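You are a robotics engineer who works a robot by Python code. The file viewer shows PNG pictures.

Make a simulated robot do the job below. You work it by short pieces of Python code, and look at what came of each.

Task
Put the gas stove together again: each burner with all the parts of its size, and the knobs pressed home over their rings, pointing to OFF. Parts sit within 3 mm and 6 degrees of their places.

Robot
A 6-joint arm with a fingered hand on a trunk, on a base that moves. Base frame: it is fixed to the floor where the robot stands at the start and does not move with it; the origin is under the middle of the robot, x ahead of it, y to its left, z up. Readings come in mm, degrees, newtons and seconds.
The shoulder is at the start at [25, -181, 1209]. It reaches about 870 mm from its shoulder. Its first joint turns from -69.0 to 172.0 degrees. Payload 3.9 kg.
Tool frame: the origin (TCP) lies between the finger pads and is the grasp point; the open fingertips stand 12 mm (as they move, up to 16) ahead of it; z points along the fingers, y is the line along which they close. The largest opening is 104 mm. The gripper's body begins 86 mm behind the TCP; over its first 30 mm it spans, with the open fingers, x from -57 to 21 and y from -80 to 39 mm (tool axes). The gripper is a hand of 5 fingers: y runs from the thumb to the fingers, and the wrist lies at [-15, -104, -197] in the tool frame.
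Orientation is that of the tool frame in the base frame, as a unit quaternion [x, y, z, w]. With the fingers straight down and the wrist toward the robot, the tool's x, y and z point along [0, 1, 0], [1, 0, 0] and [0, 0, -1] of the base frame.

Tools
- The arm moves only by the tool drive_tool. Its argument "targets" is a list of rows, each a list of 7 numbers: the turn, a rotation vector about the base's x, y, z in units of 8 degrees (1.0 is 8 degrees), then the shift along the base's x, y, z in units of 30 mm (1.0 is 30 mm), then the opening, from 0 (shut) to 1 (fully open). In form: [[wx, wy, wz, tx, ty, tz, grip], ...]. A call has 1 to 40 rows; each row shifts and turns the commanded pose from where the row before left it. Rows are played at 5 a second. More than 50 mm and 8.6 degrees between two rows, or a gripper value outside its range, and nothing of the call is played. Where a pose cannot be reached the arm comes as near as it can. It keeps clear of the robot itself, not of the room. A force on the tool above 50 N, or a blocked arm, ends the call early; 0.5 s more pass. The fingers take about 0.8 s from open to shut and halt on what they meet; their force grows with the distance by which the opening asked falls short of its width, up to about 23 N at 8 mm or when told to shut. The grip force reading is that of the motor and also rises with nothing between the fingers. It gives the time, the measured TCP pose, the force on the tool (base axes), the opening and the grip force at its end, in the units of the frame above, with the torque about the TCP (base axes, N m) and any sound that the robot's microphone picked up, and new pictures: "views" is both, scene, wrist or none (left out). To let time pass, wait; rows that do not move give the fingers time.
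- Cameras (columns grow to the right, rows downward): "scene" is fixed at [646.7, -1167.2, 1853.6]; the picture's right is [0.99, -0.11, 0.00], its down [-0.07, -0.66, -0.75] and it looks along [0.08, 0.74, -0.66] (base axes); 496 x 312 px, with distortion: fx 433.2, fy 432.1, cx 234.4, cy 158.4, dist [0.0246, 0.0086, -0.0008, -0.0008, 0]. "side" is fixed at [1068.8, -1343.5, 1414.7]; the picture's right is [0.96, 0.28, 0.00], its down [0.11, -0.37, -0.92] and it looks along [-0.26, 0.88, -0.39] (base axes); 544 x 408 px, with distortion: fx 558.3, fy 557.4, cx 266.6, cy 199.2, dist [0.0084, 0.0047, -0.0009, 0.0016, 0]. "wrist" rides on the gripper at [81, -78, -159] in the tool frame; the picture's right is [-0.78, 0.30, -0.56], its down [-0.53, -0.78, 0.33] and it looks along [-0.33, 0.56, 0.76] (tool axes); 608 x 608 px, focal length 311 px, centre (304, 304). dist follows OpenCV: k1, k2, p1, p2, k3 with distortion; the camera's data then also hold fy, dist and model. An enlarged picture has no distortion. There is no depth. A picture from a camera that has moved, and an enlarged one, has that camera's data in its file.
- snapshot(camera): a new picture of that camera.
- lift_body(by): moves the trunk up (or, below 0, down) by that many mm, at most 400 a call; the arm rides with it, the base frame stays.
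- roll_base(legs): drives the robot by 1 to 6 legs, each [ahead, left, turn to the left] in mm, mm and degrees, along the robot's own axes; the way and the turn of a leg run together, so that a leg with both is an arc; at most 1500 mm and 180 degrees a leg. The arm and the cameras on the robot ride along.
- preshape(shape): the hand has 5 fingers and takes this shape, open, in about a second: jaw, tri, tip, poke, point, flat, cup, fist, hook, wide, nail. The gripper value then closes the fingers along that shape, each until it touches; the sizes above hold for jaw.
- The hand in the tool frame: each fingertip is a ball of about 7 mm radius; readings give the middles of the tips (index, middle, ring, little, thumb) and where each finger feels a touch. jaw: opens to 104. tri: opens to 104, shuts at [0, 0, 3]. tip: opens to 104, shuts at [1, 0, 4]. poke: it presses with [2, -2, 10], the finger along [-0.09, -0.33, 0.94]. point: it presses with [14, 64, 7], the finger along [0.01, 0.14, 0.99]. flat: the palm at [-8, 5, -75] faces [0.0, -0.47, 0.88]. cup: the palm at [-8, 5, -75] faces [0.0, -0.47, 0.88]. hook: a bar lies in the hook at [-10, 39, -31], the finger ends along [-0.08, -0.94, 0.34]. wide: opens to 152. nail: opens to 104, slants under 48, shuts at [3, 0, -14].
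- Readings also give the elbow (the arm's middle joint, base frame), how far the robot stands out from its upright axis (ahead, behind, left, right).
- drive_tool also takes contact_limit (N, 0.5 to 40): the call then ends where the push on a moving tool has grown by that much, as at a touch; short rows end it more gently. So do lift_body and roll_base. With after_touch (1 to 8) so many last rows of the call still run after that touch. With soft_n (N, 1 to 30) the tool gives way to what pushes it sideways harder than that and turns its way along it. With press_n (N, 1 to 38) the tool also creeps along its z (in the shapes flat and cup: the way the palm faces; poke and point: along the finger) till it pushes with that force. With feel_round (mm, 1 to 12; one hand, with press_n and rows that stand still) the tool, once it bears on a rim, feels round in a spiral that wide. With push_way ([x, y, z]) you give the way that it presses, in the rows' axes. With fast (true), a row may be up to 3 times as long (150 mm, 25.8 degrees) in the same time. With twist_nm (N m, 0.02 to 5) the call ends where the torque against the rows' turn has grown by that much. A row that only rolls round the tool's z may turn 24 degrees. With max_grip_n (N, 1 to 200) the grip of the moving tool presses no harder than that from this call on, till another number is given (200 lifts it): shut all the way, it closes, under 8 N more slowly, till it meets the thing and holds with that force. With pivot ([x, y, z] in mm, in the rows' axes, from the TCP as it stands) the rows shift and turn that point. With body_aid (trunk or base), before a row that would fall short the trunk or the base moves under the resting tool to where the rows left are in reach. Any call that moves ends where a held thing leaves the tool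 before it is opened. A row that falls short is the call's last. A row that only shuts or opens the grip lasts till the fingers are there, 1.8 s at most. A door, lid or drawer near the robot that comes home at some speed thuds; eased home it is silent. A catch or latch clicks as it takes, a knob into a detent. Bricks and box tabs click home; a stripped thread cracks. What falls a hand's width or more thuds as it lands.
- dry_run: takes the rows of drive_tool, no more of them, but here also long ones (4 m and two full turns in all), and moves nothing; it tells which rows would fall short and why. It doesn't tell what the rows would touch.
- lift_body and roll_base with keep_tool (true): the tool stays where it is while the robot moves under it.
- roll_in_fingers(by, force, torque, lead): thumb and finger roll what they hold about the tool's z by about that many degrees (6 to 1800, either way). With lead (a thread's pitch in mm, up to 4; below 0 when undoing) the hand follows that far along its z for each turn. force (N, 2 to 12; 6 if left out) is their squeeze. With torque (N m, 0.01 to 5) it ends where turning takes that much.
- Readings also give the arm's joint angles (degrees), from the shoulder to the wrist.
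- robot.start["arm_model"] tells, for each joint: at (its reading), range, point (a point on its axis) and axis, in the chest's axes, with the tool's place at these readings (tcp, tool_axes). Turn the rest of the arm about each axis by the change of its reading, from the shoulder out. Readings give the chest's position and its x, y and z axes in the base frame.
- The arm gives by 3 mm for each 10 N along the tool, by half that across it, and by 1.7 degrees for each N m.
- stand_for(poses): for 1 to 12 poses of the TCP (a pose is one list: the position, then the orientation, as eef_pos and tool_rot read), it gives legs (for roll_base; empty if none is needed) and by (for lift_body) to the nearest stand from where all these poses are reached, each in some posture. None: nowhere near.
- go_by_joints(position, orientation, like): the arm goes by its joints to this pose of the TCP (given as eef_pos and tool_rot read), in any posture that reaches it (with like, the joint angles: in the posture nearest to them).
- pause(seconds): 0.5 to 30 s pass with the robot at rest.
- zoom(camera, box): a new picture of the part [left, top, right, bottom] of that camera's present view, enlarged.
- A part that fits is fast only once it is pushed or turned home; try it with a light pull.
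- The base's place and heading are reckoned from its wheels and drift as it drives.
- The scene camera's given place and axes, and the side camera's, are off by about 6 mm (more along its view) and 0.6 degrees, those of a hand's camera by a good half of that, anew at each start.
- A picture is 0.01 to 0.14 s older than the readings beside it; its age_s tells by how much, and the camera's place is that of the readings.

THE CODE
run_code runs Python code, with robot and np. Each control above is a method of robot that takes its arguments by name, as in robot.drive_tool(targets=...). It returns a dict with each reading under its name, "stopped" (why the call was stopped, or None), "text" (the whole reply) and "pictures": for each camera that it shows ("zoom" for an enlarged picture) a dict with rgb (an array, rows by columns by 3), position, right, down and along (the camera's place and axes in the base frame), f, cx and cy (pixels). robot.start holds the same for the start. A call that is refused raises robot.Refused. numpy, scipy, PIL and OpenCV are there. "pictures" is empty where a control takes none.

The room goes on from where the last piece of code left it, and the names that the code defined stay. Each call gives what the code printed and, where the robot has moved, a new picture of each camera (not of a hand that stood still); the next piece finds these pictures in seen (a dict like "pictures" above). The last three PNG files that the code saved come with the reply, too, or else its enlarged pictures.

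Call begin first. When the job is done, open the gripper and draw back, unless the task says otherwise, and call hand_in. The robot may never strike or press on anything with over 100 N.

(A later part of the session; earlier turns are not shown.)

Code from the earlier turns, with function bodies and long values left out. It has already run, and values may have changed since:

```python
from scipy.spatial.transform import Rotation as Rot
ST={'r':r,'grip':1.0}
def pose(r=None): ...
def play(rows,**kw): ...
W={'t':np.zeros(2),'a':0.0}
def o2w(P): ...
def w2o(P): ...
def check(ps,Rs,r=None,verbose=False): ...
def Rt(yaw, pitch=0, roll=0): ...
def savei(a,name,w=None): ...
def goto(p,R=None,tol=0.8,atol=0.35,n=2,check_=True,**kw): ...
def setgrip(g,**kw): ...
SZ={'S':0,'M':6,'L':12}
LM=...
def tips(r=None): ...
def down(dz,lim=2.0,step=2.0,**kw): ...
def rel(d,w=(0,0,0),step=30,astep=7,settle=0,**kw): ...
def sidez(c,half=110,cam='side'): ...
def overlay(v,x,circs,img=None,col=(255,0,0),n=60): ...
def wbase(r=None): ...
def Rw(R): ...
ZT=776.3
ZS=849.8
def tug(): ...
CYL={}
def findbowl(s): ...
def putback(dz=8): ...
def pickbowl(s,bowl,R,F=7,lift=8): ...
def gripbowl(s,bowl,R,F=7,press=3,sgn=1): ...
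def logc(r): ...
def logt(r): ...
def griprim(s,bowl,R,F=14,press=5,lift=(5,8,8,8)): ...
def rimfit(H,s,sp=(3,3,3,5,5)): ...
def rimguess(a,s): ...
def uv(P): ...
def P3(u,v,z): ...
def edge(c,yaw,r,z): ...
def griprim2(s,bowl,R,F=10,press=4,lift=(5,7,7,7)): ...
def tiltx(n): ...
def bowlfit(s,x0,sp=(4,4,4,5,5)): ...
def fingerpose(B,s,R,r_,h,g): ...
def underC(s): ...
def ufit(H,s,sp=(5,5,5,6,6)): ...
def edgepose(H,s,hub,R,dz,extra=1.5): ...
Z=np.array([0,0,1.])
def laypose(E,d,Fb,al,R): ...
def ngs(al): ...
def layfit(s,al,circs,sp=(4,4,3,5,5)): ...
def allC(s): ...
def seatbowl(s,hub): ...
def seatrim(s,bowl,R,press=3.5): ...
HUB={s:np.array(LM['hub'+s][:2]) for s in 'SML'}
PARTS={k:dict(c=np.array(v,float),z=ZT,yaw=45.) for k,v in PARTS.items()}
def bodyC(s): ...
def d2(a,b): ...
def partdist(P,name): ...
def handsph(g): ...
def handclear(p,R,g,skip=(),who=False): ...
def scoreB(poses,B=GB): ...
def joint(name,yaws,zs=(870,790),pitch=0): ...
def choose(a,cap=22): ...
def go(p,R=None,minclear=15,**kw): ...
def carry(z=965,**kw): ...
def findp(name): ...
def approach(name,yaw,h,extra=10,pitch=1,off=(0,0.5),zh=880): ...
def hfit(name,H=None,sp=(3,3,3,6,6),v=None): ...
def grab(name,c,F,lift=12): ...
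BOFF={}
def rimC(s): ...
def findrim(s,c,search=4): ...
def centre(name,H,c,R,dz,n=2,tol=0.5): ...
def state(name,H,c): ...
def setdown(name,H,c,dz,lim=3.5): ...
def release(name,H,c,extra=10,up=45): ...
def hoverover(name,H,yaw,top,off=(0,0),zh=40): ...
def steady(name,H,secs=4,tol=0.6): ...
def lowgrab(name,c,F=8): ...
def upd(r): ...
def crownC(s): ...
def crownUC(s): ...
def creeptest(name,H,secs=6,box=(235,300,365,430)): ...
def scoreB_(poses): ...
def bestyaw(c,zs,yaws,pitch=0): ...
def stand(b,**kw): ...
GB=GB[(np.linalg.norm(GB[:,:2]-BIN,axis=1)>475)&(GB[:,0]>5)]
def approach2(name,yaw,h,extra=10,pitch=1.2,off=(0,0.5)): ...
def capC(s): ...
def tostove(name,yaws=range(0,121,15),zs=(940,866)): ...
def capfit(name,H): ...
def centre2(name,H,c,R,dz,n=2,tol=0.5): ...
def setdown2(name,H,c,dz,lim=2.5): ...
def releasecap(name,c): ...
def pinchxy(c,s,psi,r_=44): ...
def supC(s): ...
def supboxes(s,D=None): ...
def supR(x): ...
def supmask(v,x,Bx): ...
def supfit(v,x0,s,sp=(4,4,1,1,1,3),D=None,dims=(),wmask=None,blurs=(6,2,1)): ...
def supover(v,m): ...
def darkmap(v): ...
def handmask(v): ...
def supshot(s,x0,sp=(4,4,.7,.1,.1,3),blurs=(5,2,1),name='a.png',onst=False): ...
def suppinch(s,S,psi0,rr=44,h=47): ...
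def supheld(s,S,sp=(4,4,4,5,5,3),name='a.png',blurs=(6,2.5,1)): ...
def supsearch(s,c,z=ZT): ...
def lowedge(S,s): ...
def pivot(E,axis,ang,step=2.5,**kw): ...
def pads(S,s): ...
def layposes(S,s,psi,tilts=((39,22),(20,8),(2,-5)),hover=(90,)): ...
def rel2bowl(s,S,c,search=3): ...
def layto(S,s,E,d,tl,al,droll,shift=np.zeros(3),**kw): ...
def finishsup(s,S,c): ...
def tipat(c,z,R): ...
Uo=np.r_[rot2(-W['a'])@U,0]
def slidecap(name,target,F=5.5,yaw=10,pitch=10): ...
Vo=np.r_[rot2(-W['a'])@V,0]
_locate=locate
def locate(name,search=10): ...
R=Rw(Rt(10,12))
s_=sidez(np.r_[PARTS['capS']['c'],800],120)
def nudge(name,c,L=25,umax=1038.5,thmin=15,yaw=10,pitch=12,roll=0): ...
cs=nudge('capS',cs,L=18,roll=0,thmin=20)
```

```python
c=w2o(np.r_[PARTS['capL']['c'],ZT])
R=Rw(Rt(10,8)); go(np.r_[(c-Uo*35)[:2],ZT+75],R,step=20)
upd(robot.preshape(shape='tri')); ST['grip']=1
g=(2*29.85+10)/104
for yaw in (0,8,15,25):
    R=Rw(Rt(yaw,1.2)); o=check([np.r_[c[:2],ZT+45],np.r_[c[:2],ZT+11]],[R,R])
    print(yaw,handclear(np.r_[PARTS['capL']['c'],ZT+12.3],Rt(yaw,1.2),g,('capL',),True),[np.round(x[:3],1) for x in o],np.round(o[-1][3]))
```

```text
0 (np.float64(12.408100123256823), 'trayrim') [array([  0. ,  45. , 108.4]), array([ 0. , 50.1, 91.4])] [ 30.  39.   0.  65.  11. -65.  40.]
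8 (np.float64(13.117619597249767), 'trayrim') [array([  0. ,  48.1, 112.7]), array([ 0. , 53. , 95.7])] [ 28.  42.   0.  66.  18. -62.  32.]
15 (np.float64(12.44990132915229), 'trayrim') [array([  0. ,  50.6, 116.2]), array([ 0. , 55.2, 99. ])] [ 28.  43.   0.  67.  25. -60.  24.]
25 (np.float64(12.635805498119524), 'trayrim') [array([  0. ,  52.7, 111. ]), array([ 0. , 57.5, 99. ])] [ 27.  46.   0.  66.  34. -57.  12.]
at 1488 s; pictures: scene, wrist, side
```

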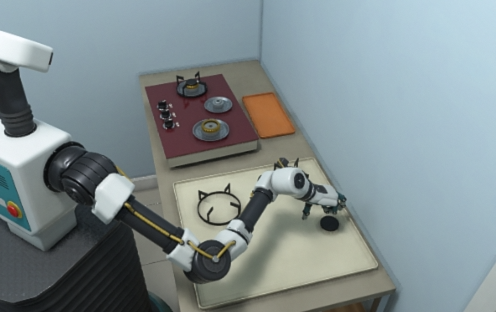

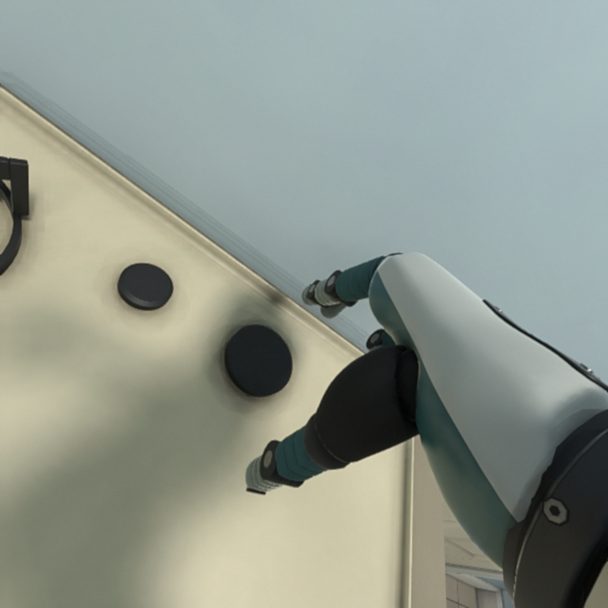

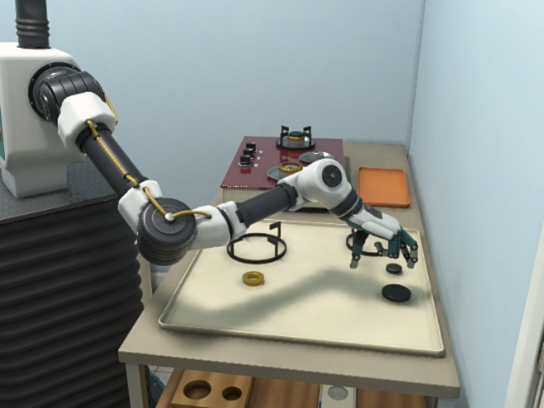

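```python
name='capL'
c,v=approach2(name,8,9)
p,R=pose(); H=hfit(name,dict(ct=(c-p)@R,nt=R.T@Z),sp=(2,2,3,1,1)); print(H['ct'],H['nt'], uv(c))
```

```text
hand clear (np.float64(13.006820905826938), 'trayrim')
servo 1 err [ 0.7 -0.2] fr 0.55 z 776.0
z 791.4 F [0.1, 0.7, 0.5] gap 69.1 gf 0.1 [[8.5, 41.6, 3.8], [-8.5, 42.7, 3.8], [-0.4, -42.2, 2.8]] touch [] None
servo 2 err [0.08 0.69] fr 0.55 z 775.4
held [-0.02  1.3  15.03] tilt(world) -0.1 -0.1 n_tool [-0.002, 0.014, -1.0] fr 0.57
[-0.02  1.3  15.03] [-0.    0.01 -1.  ] [[ 983.54 -459.66  775.4 ]]
at 1495 s; pictures: scene, wrist, side, 2675_zoom.png, 2678_zoom.png, 2680_zoom.png
```

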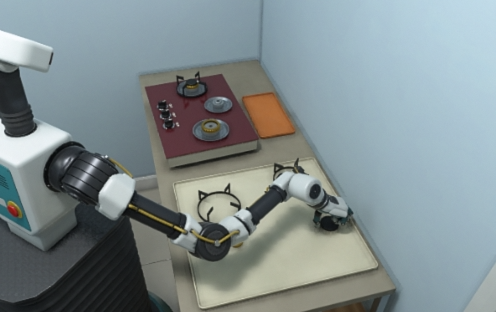

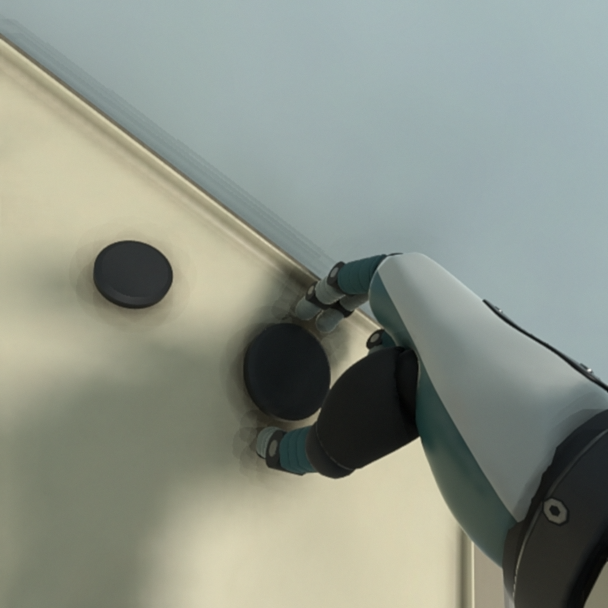

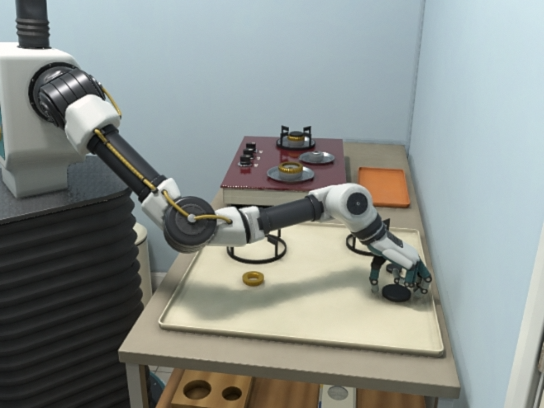

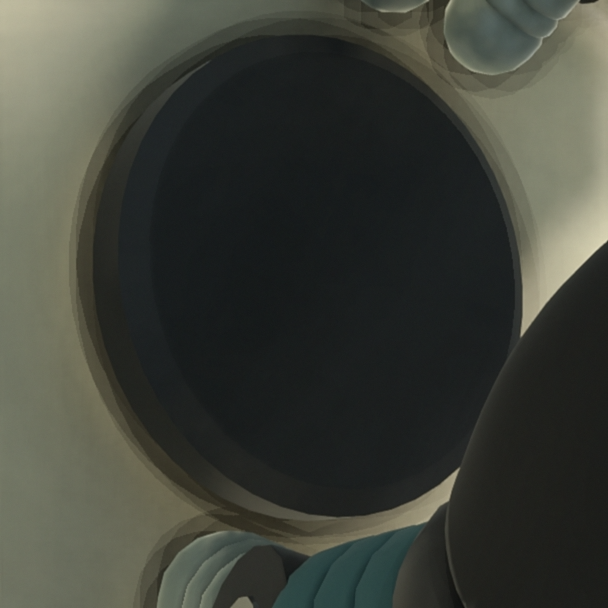

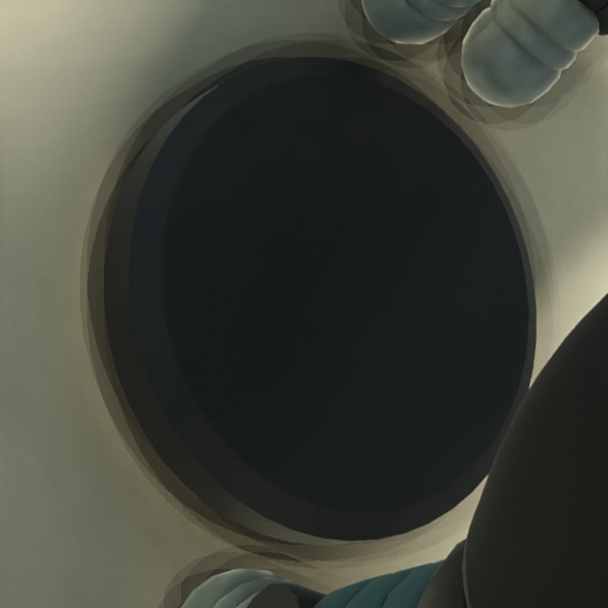

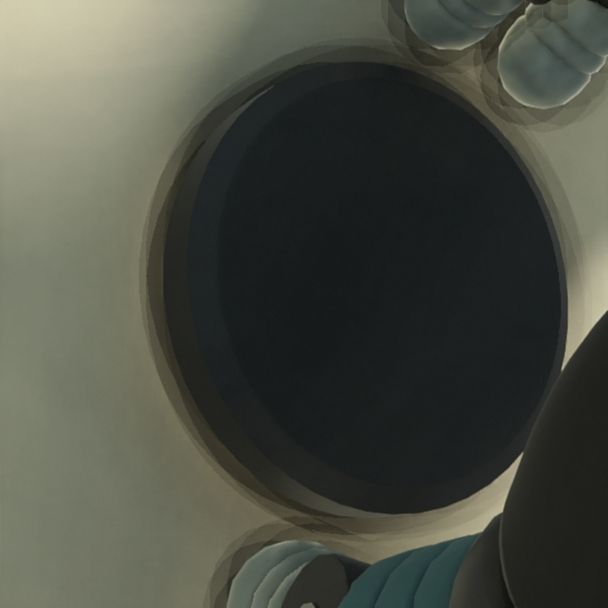

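```python
r=down(H['ct'][2]-11.1); logt(r)
H=grab(name,H['x'][:3],10); print(H['ct'],H['nt'])
r=upd(robot.pause(seconds=4)); logt(r); H2=hfit(name,H); print(H2['ct'])
savei(overlay(H2['v'],H2['x'],capC('L')),'a.png',500)
s_=sidez(np.r_[PARTS[name]['c'],800],70); savei(s_['rgb'],'b.png',700)
```

```text
z 786.8 F [0.6, 0.0, -0.5] gap 69.1 gf 0.0 [[8.5, 41.6, 3.8], [-8.5, 42.7, 3.8], [-0.4, -42.2, 2.8]] touch [] None
z 786.6 F [-0.9, 0.9, -0.4] gap 53.2 gf 10.6 [[9.1, 33.9, 4.6], [-8.1, 34.7, 3.4], [-0.2, -35.1, 3.4]] touch [[7.1, 29.0, 3.9], [-8.5, 29.4, 3.8], [0.3, -29.1, 3.2]] None
z 799.7 F [-0.4, 0.5, -1.3] gap 53.2 gf 9.8 [[9.1, 33.9, 4.6], [-8.1, 34.7, 3.4], [-0.2, -35.1, 3.4]] touch [[6.5, 29.2, 3.5], [-7.5, 28.6, 4.5], [-1.0, -28.8, 3.2]] None
held [1.75 0.21 8.73] tilt(world) -6.1 4.4 n_tool [0.1, 0.096, -0.99] fr 0.25
[1.75 0.21 8.73] [ 0.1   0.1  -0.99]
z 799.5 F [-0.7, 0.0, -1.5] gap 53.2 gf 10.4 [[9.1, 33.9, 4.6], [-8.1, 34.7, 3.4], [-0.2, -35.1, 3.4]] touch [[6.7, 28.7, 3.4], [-8.1, 28.8, 3.4], [-0.9, -29.7, 2.9]] None
held [1.74 0.26 8.85] tilt(world) -6.2 4.2 n_tool [0.101, 0.094, -0.99] fr 0.27
[1.74 0.26 8.85]
at 1503 s; pictures: scene, wrist, side, a.png, b.png
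```

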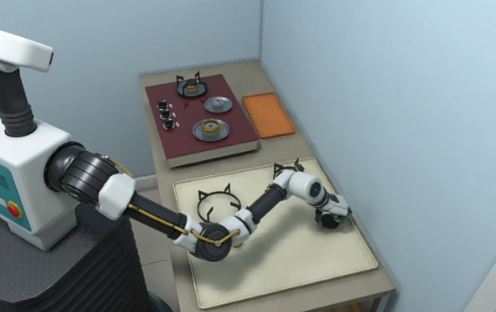

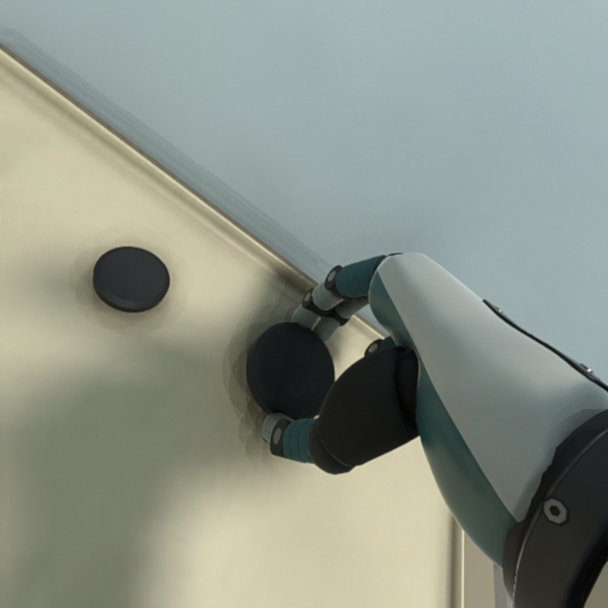

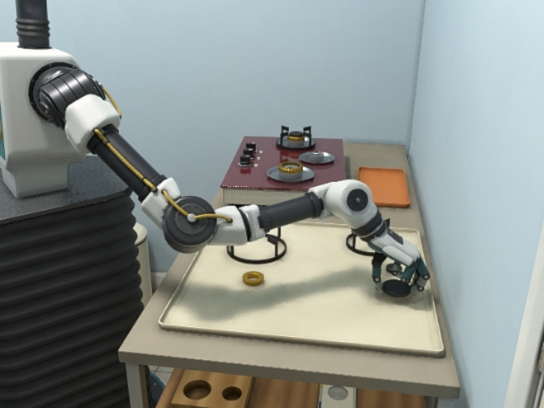

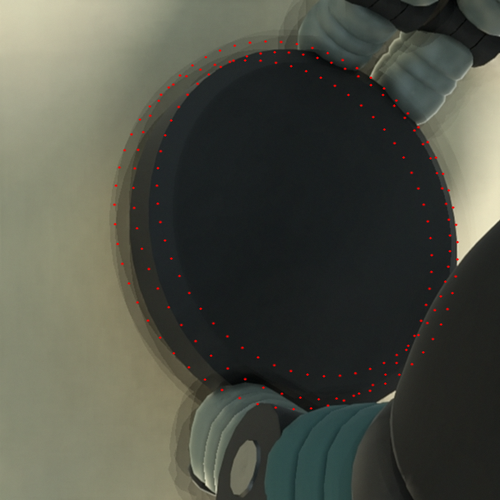

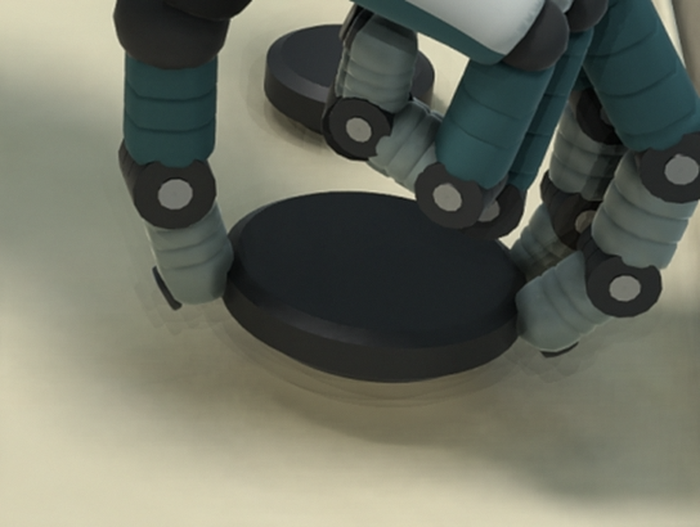

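```python
ST['hold']=ST['r']['finger_gap']
H=dict(ct=np.array([-0.3,-0.3,10.8]),nt=np.array([0,0.02,-1.]),circs=capC('L'))
H=capfit(name,H)
r=upd(robot.pause(seconds=8)); logt(r); H=capfit(name,H)
r=rel((0,0,25),step=6); logt(r); H=capfit(name,H)
```

```text
cap in hand [-0.4   0.72 10.75] fr 0.31
z 799.5 F [-0.3, -0.8, -1.1] gap 53.2 gf 10.1 [[9.1, 33.9, 4.6], [-8.1, 34.7, 3.4], [-0.2, -35.1, 3.4]] touch [[7.2, 29.8, 3.7], [-8.8, 28.9, 4.2], [-0.8, -28.8, 3.3]] None
cap in hand [-0.38  0.71 10.71] fr 0.31
z 823.7 F [-0.3, -0.3, -1.2] gap 53.2 gf 9.9 [[9.1, 33.9, 4.6], [-8.1, 34.7, 3.4], [-0.2, -35.1, 3.4]] touch [[7.0, 28.8, 4.4], [-8.4, 28.7, 4.3], [-1.3, -28.9, 2.6]] None
cap in hand [-0.47  0.75 10.75] fr 0.30
at 1512 s; pictures: scene, wrist, side, b.png
```

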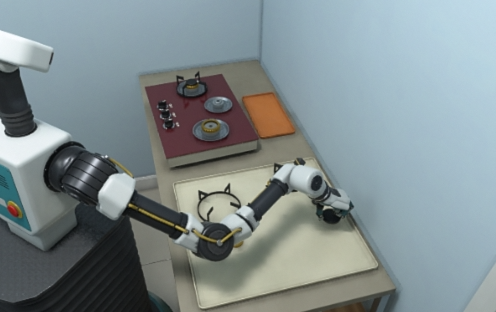

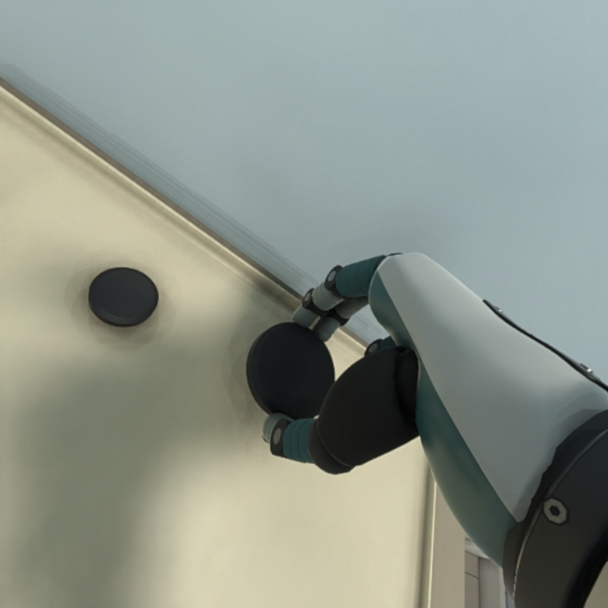

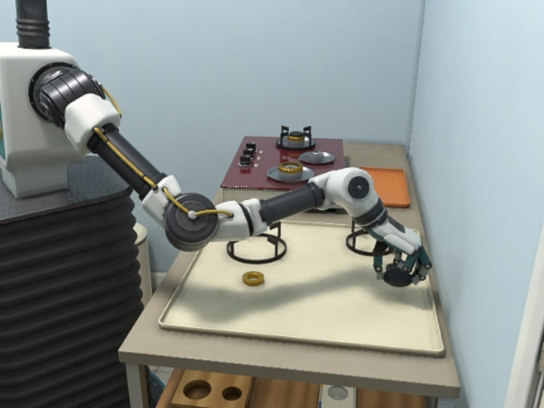

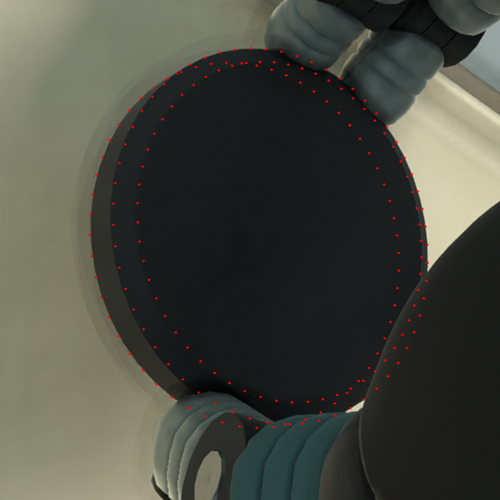

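```python
r=rel(-Uo*40+[0,0,40],step=10); logt(r)
PARTS.pop('capL'); LM.pop('capL')
yaw=tostove(name,zs=(960,890)); logt(ST['r']); H=capfit(name,H)
```

```text
z 864.6 F [0.2, 0.0, -2.0] gap 52.5 gf 9.6 [[9.1, 33.9, 4.6], [-9.2, 34.5, 3.8], [0.5, -35.4, 3.1]] touch [[7.8, 28.7, 4.3], [-8.5, 28.8, 4.7], [-0.1, -28.4, 2.6]] None
choose [ 172. -365.   60.] score 24 yaw 75 [ 53.   2.   0.  70.  11. -83. -14.]
stand [ 175.4 -363.2   59.8] u 123 sweep 44 43 None gap 52.3 gf 9.5
z 961.2 F [-0.9, -0.1, -2.1] gap 52.3 gf 9.5 [[8.9, 33.8, 4.0], [-8.8, 33.8, 3.4], [1.5, -34.4, 3.3]] touch [[7.7, 29.0, 3.7], [-7.4, 28.9, 3.5], [-0.2, -30.0, 3.2]] None
cap in hand [-0.14  0.27 10.73] fr 0.28
at 1520 s; pictures: scene, wrist, side, b.png
```

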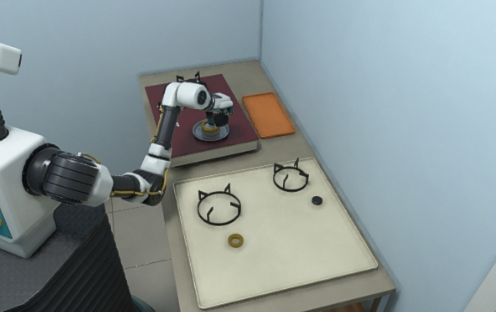

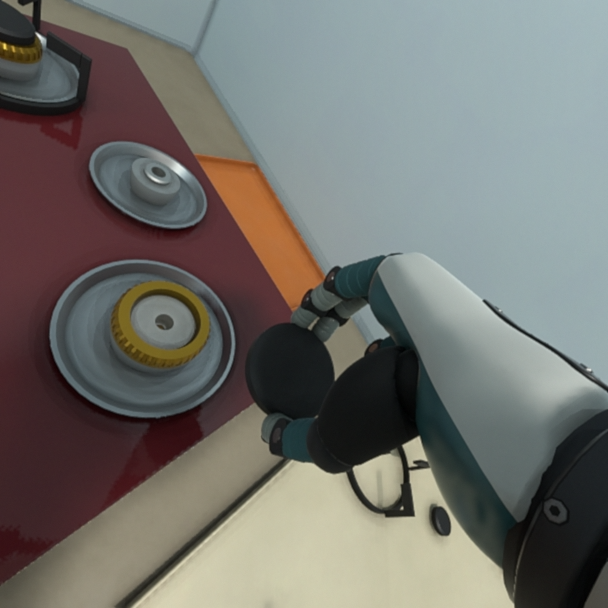

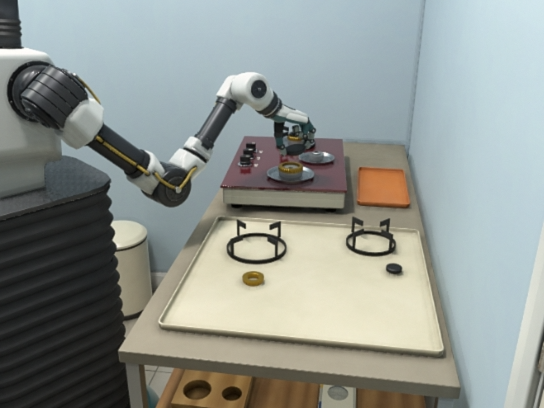

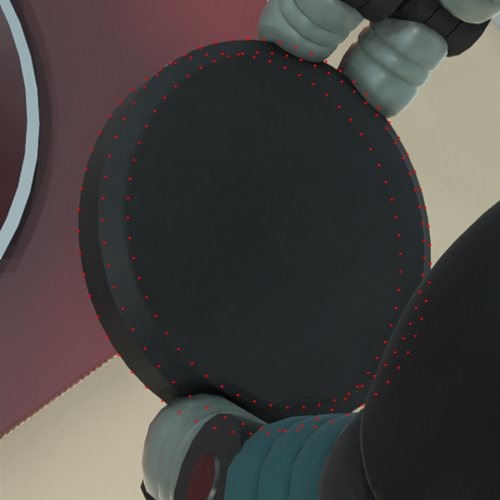

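```python
s='L'
c,R=hoverover(name,H,yaw,ZS+33,off=BOFF[s],zh=35); H=capfit(name,H)
c=centre2(name,H,c,R,4); H=capfit(name,H)
s_=sidez(np.r_[HUB[s],880],60); savei(s_['rgb'],'a.png',700)
```

```text
bowl [723.09  51.96 850.2 ] fr 0.51
cap in hand [-0.15  0.32 10.78] fr 0.28
  err [1.68 2.48] height over stove 34.4 fr 0.57
  err [ 0.49 -0.45] height over stove 34.9 fr 0.57
  err [ 0.4  -0.52] height over stove 35.1 fr 0.55
cap in hand [-0.1   0.29 10.76] fr 0.24
at 1526 s; pictures: scene, wrist, side, b.png, a.png
```

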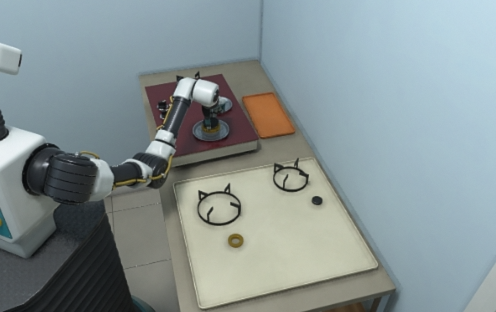

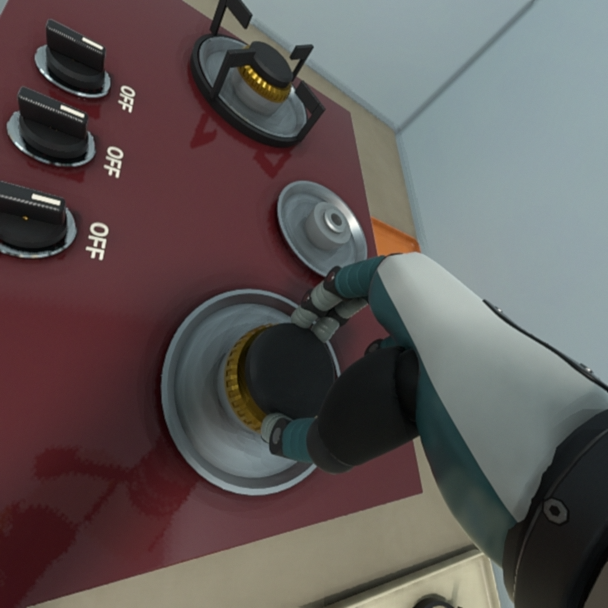

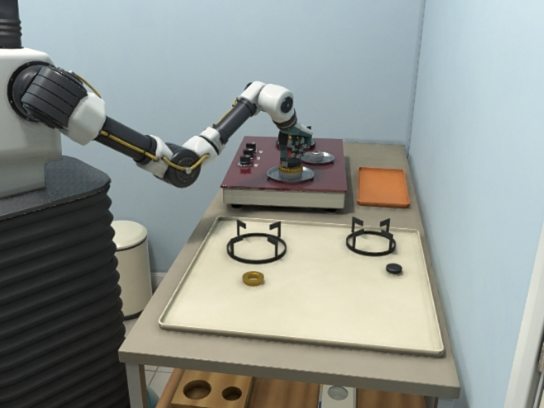

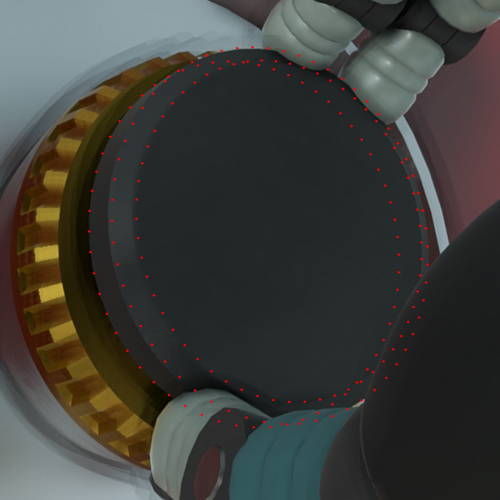

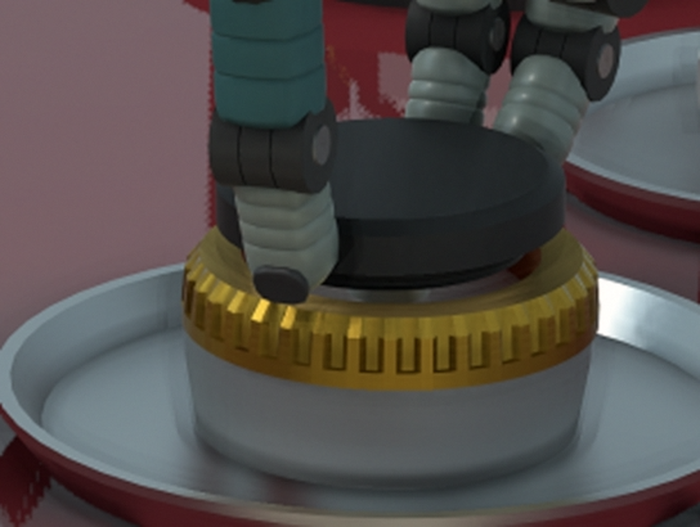

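```python
h,hc=setdown2(name,H,c,9)
s_=sidez(np.r_[HUB[s],880],60); savei(s_['rgb'],'b.png',700)
```

```text
z 891.6 F [-0.6, 0.4, 0.5] gap 52.3 gf 10.4 [[8.6, 33.4, 3.1], [-8.8, 33.8, 3.4], [1.5, -34.4, 3.3]] touch [[7.9, 29.6, 4.4], [-5.3, 29.5, 6.9], [0.7, -30.0, 2.6]] stopped in row 8: the force on the tool changed by as much as was asked; the commanded pose now lies on the row's line, as far along as the tool got
went 5.2 off [0.32 0.62] height over stove 29.3
at 1528 s; pictures: scene, wrist, side, a.png, b.png
```

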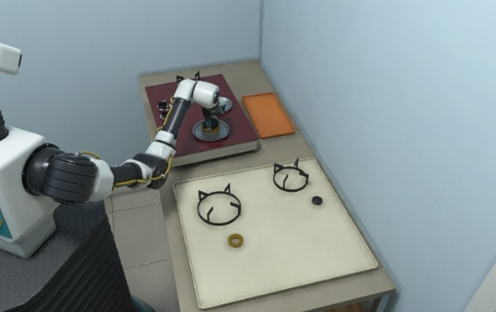

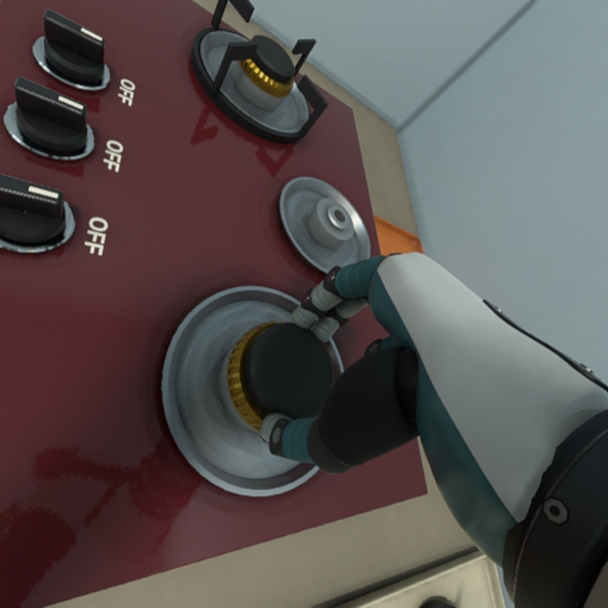

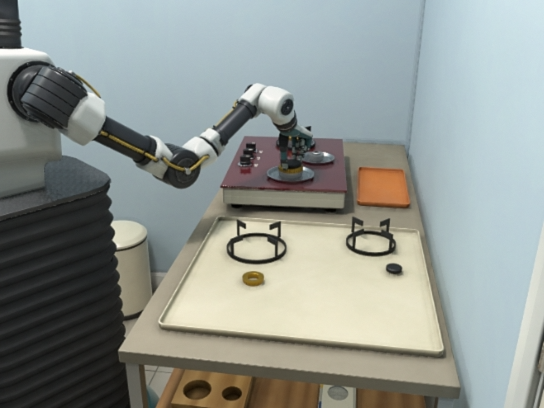

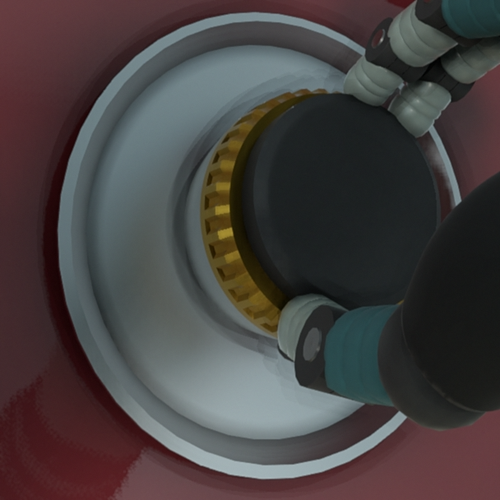

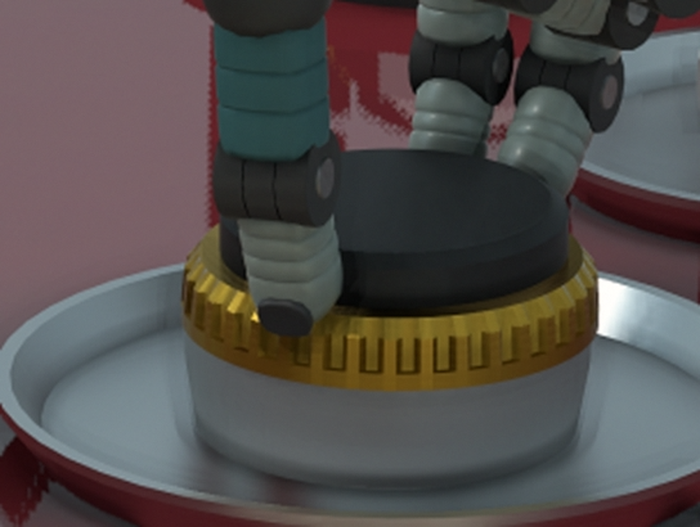

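```python
releasecap(name,c)
```

```text
z 891.6 F [0.0, 1.3, 0.3] gap 77.0 gf 0.1 [[9.9, 44.5, 3.9], [-8.1, 44.9, 4.0], [-0.2, -45.8, 3.2]] touch [] None
capL off [0.45 0.35] height over stove 31.0 tilt [ 0.8  -2.07] fr 0.39 crown off [1.94 1.64]
at 1531 s; pictures: scene, wrist, side, a.png, b.png
```

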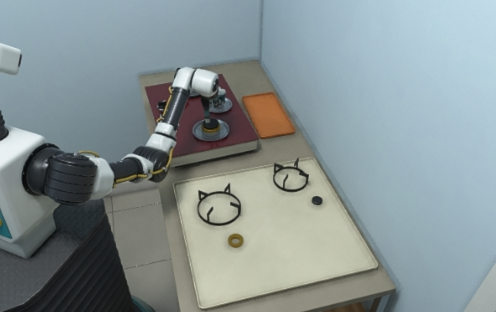

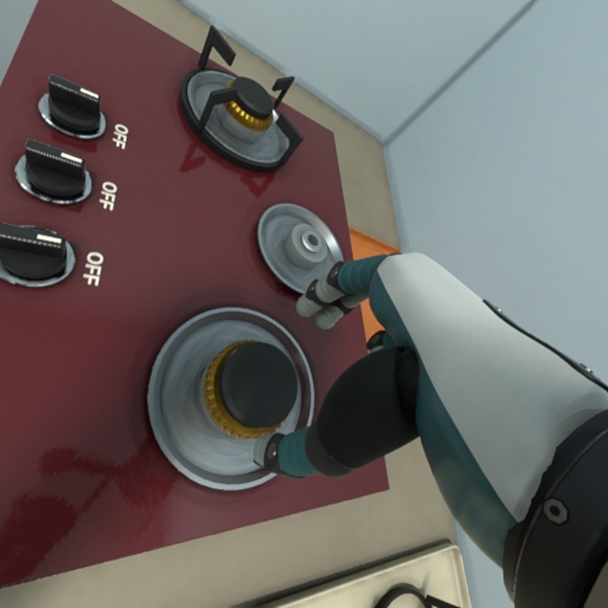

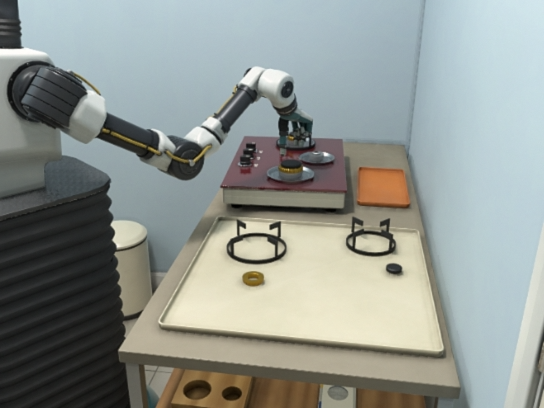

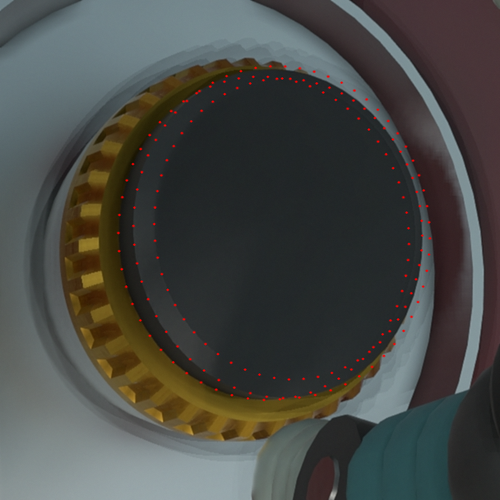

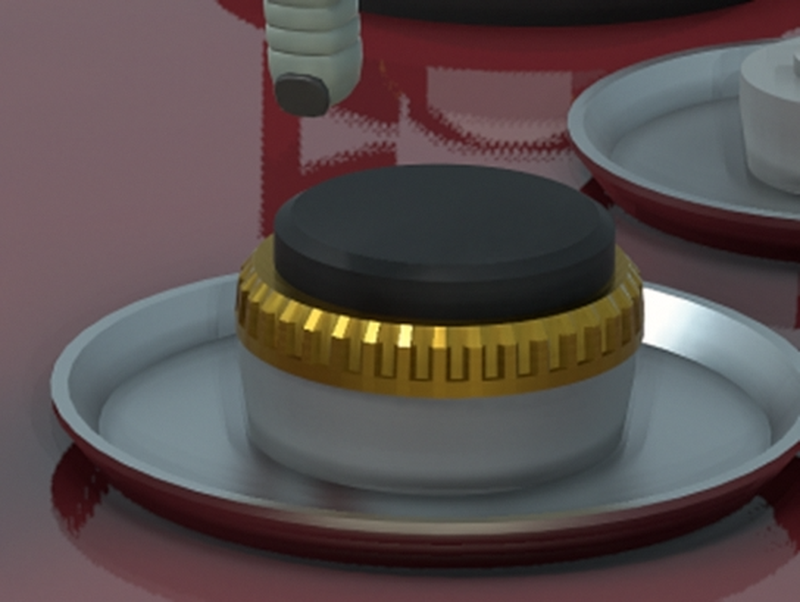

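```python
s='L'; xy=pinchxy(PARTS['supL']['c'],s,45)
sc,q=scoreB([(np.r_[xy,900],Rt(45,0)),(np.r_[xy,826],Rt(45,0)),(np.r_[xy+20*np.array([-.7,.7]),865],Rt(45,0,-24)),(np.r_[xy+20*np.array([-.7,.7]),1020],Rt(45,0,-24))],GB)
d_=np.array([np.cos(np.radians(135)),np.sin(np.radians(135)),0]); Rr=Rot.from_rotvec(np.cross(Z,d_)*np.radians(22)).as_matrix()@Rt(45,0); print(Rr[:,2],Rt(45,0,-22)[:,2])
b,yaw=choose((sc,np.full(len(sc),45),q))
```

```text
[ 0.26 -0.26 -0.93] [ 0.26 -0.26 -0.93]
choose [  63. -521.   50.] score 21 yaw 45 [ 59.   1.   0.  78. -22. -94. -12.]
at 1531 s; pictures: none, as the robot has not moved
```

```python
sc2=sc.copy(); sc2[GB[:,1]<-505]=-99
b,yaw=choose((sc2,np.full(len(sc),45),q))
setgrip(0.35); carry(); stand(b)
print(wbase())
```

```text
choose [  49. -417.   40.] score 19 yaw 45 [ 56.  -1.   0.  86. -17. -96. -21.]
stand [  49.1 -417.6   40.4] u -10 sweep 49 49 None gap 37.8 gf 0.1
[  49.06 -417.64   40.38]
at 1537 s; pictures: scene, wrist, side
```

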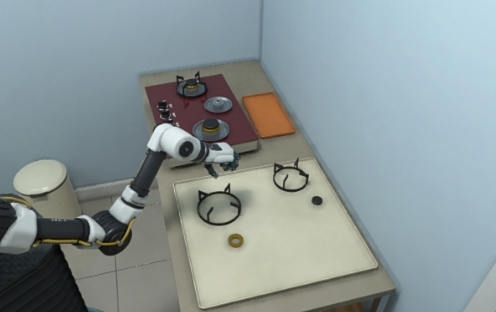

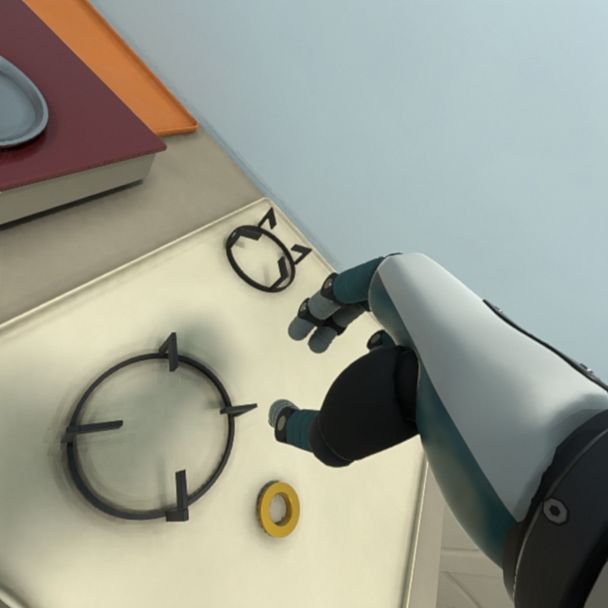

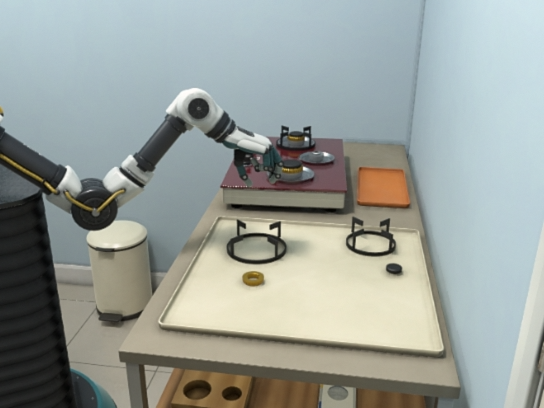

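```python
go(w2o(np.r_[xy,905]),Rw(Rt(45,0)),step=25)
cS=w2o(np.r_[PARTS['supL']['c'],ZT]); S=supsearch('L',cS); print(o2w(S['x'][:3]),S['x'][5]+W['a'])
```

```text
t 1538.4 sup [ 686.42 -269.45  775.16    0.59   -0.04   50.62] fr 0.95 tilt 0.6 low 774.4 in tool [ 55.76   1.61 127.32]
[ 694.04 -203.46  775.16] 56.30291993151364
at 1538 s; pictures: scene, wrist, side, a.png
```

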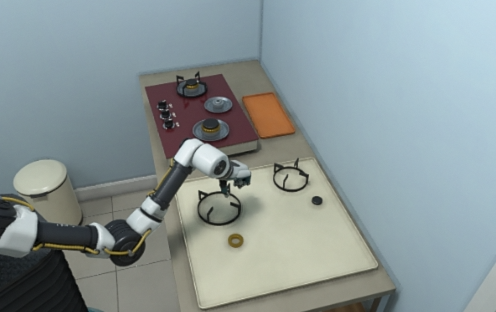

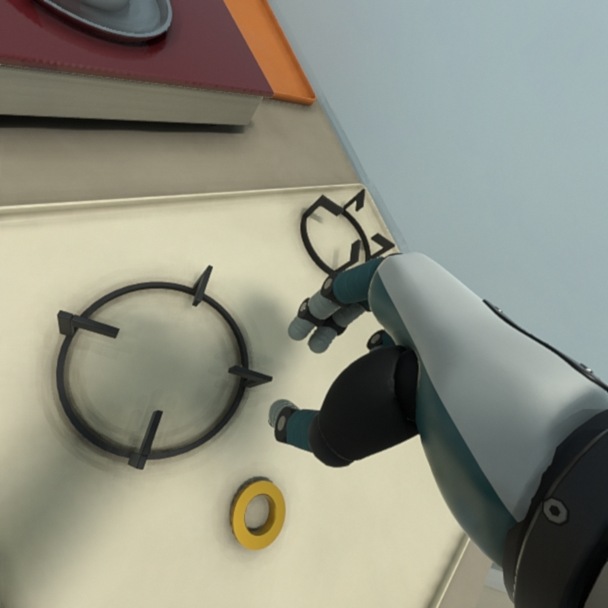

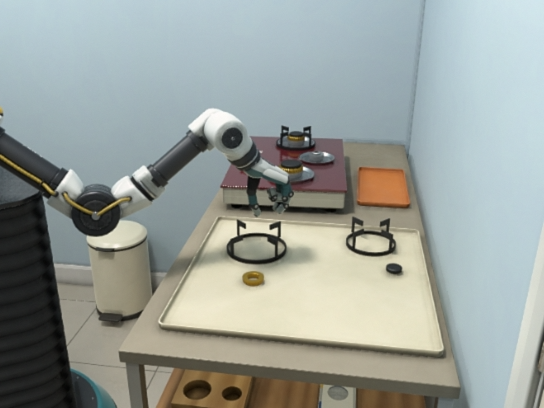

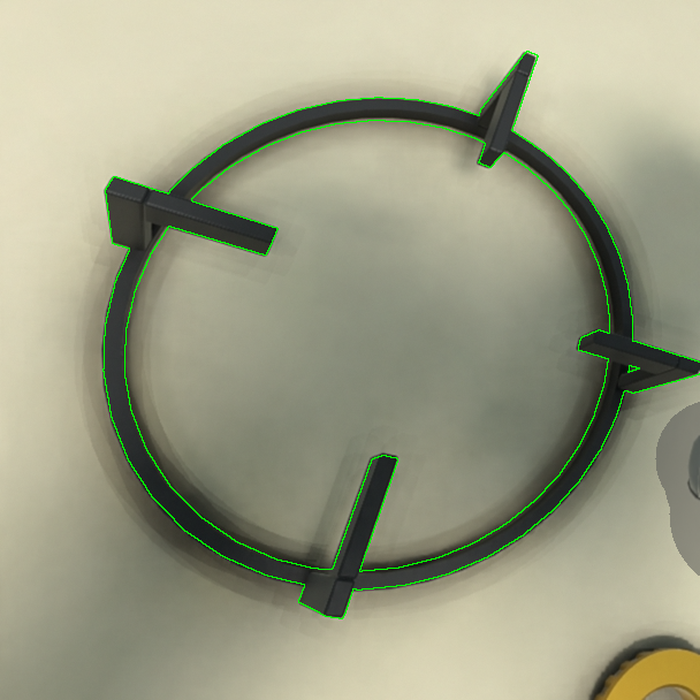

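```python
CYL.pop('supL',None); setgrip(0.22)
x=S['x']; pp_=np.r_[pinchxy(x,'L',x[5],46),826]; print([np.round(o[:3],1) for o in check([pp_+[0,0,25],pp_],[Rt(x[5],0)]*2)])
S=suppinch('L',S,x[5],rr=46); print(pads(S,'L')); logt(ST['r'])
s_=sidez(np.r_[PARTS['supL']['c'],815],110); savei(s_['rgb'],'b.png',700)
```

```text
[array([  0. ,  33.4, 138.5]), array([  0. ,  36.9, 127.2])]
t 1542.4 sup [ 688.75 -268.11  774.19    0.88    0.03   50.81] fr 0.92 tilt 0.9 low 773.1 in tool [58.21  2.49 72.06]
err [1.66 1.97 0.13]
t 1543.9 sup [ 686.15 -268.61  774.16    0.97    0.16   50.85] fr 0.93 tilt 1.0 low 772.9 in tool [57.51 -0.03 49.65]
t 1544.2 sup [ 686.34 -268.64  774.24    1.19    0.01   50.79] fr 0.94 tilt 1.2 low 772.7 in tool [57.55 -0.15 49.53]
err [ 0.04 -0.32  1.13]
[(39.5, 45.2), (56.8, 46.9), (48.8, 47.3)]
z 824.6 F [-0.5, 0.3, -0.1] gap 24.3 gf 0.1 [[9.2, 18.0, 4.5], [-8.5, 19.7, 2.9], [-0.3, -20.7, 3.0]] touch [] None
at 1544 s; pictures: scene, wrist, side, a.png, b.png
```

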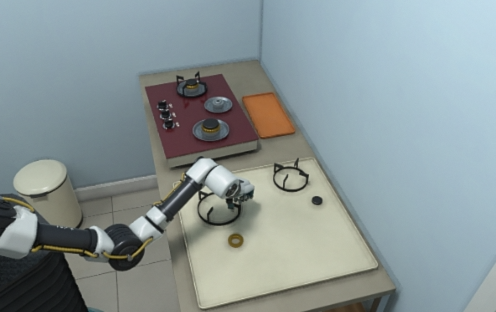

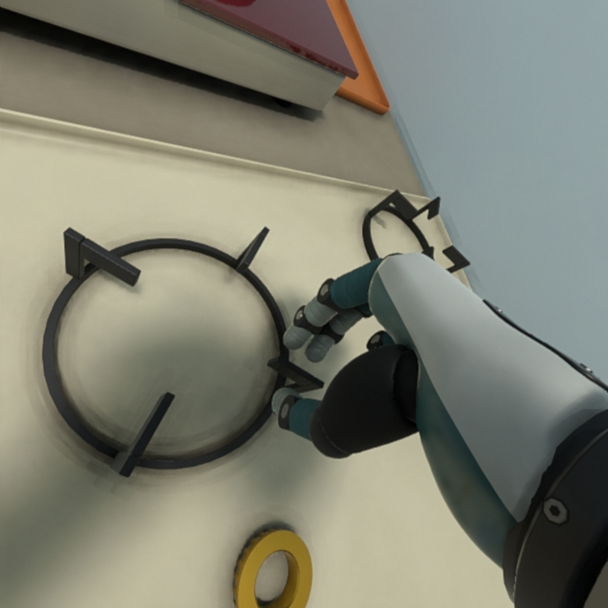

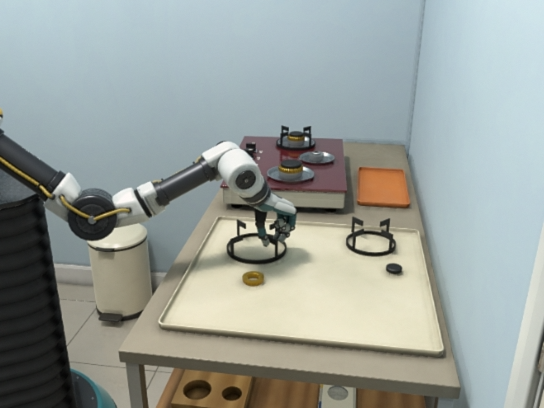

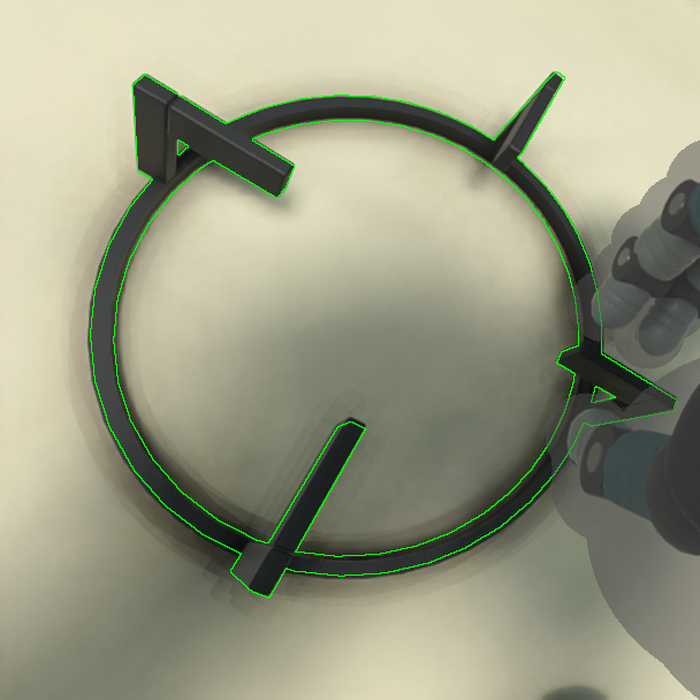

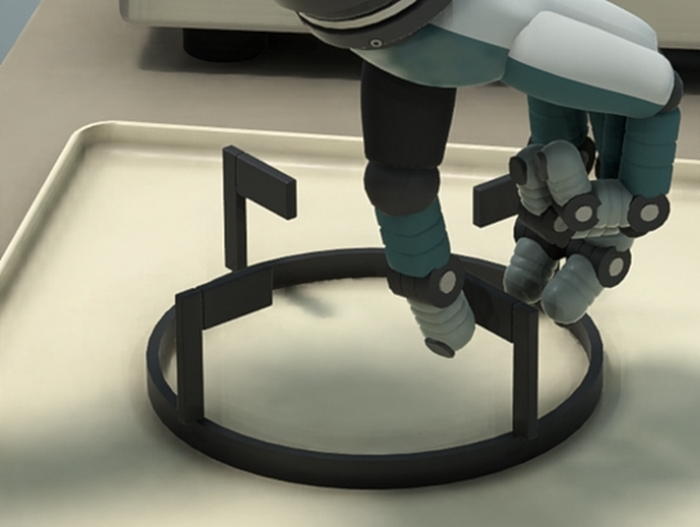

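```python
rel((0,0,1.3)); S=supshot('L',S['x'],sp=(3,3,.7,.1,.1,2)); print(pads(S,'L'))
r=play([[0]*6+[0.0]]*5,max_grip_n=12); logt(r)
S=supheld('L',S,sp=(2,2,1,1,1,2)); print(pads(S,'L'))
r=rel((0,0,15),step=3); logt(r); S=supheld('L',S,sp=(4,4,5,6,6,3)); print(pads(S,'L'))
```

```text
t 1544.6 sup [ 689.38 -267.73  774.4     1.33   -0.01   50.69] fr 0.92 tilt 1.3 low 772.7 in tool [57.79 -0.3  50.39]
[(39.6, 46.2), (56.9, 48.0), (48.8, 48.3)]
z 828.1 F [0.7, -0.4, 0.3] gap 0.1 gf 11.8 [[10.0, 4.9, 4.7], [-9.3, 4.5, 2.6], [0.1, -9.1, 3.1]] touch [[9.6, 0.4, 4.8], [-9.2, -0.7, 2.7], [0.4, -3.9, 2.5]] None
t 1547.1 sup [ 689.09 -268.12  774.08    1.4    -0.11   50.57] fr 0.92 tilt 1.4 low 772.3 in tool [57.92 -0.9  50.58]
[(35.9, 46.3), (55.0, 48.6), (45.8, 48.2)]
z 841.3 F [-0.2, 0.2, -1.8] gap 0.1 gf 11.4 [[10.5, 3.3, 5.2], [-9.1, 5.9, 2.4], [0.1, -9.1, 3.1]] touch [[10.6, -0.1, 5.1], [-9.0, 1.3, 2.7], [0.1, -3.9, 3.2]] None
t 1548.8 sup [ 690.91 -275.01  784.71   -3.77   -5.64   52.99] fr 0.91 tilt 6.8 low 776.1 in tool [51.46 -4.14 55.5 ]
[(35.3, 45.0), (55.3, 45.4), (45.4, 45.9)]
at 1549 s; pictures: scene, wrist, side, a.png
```

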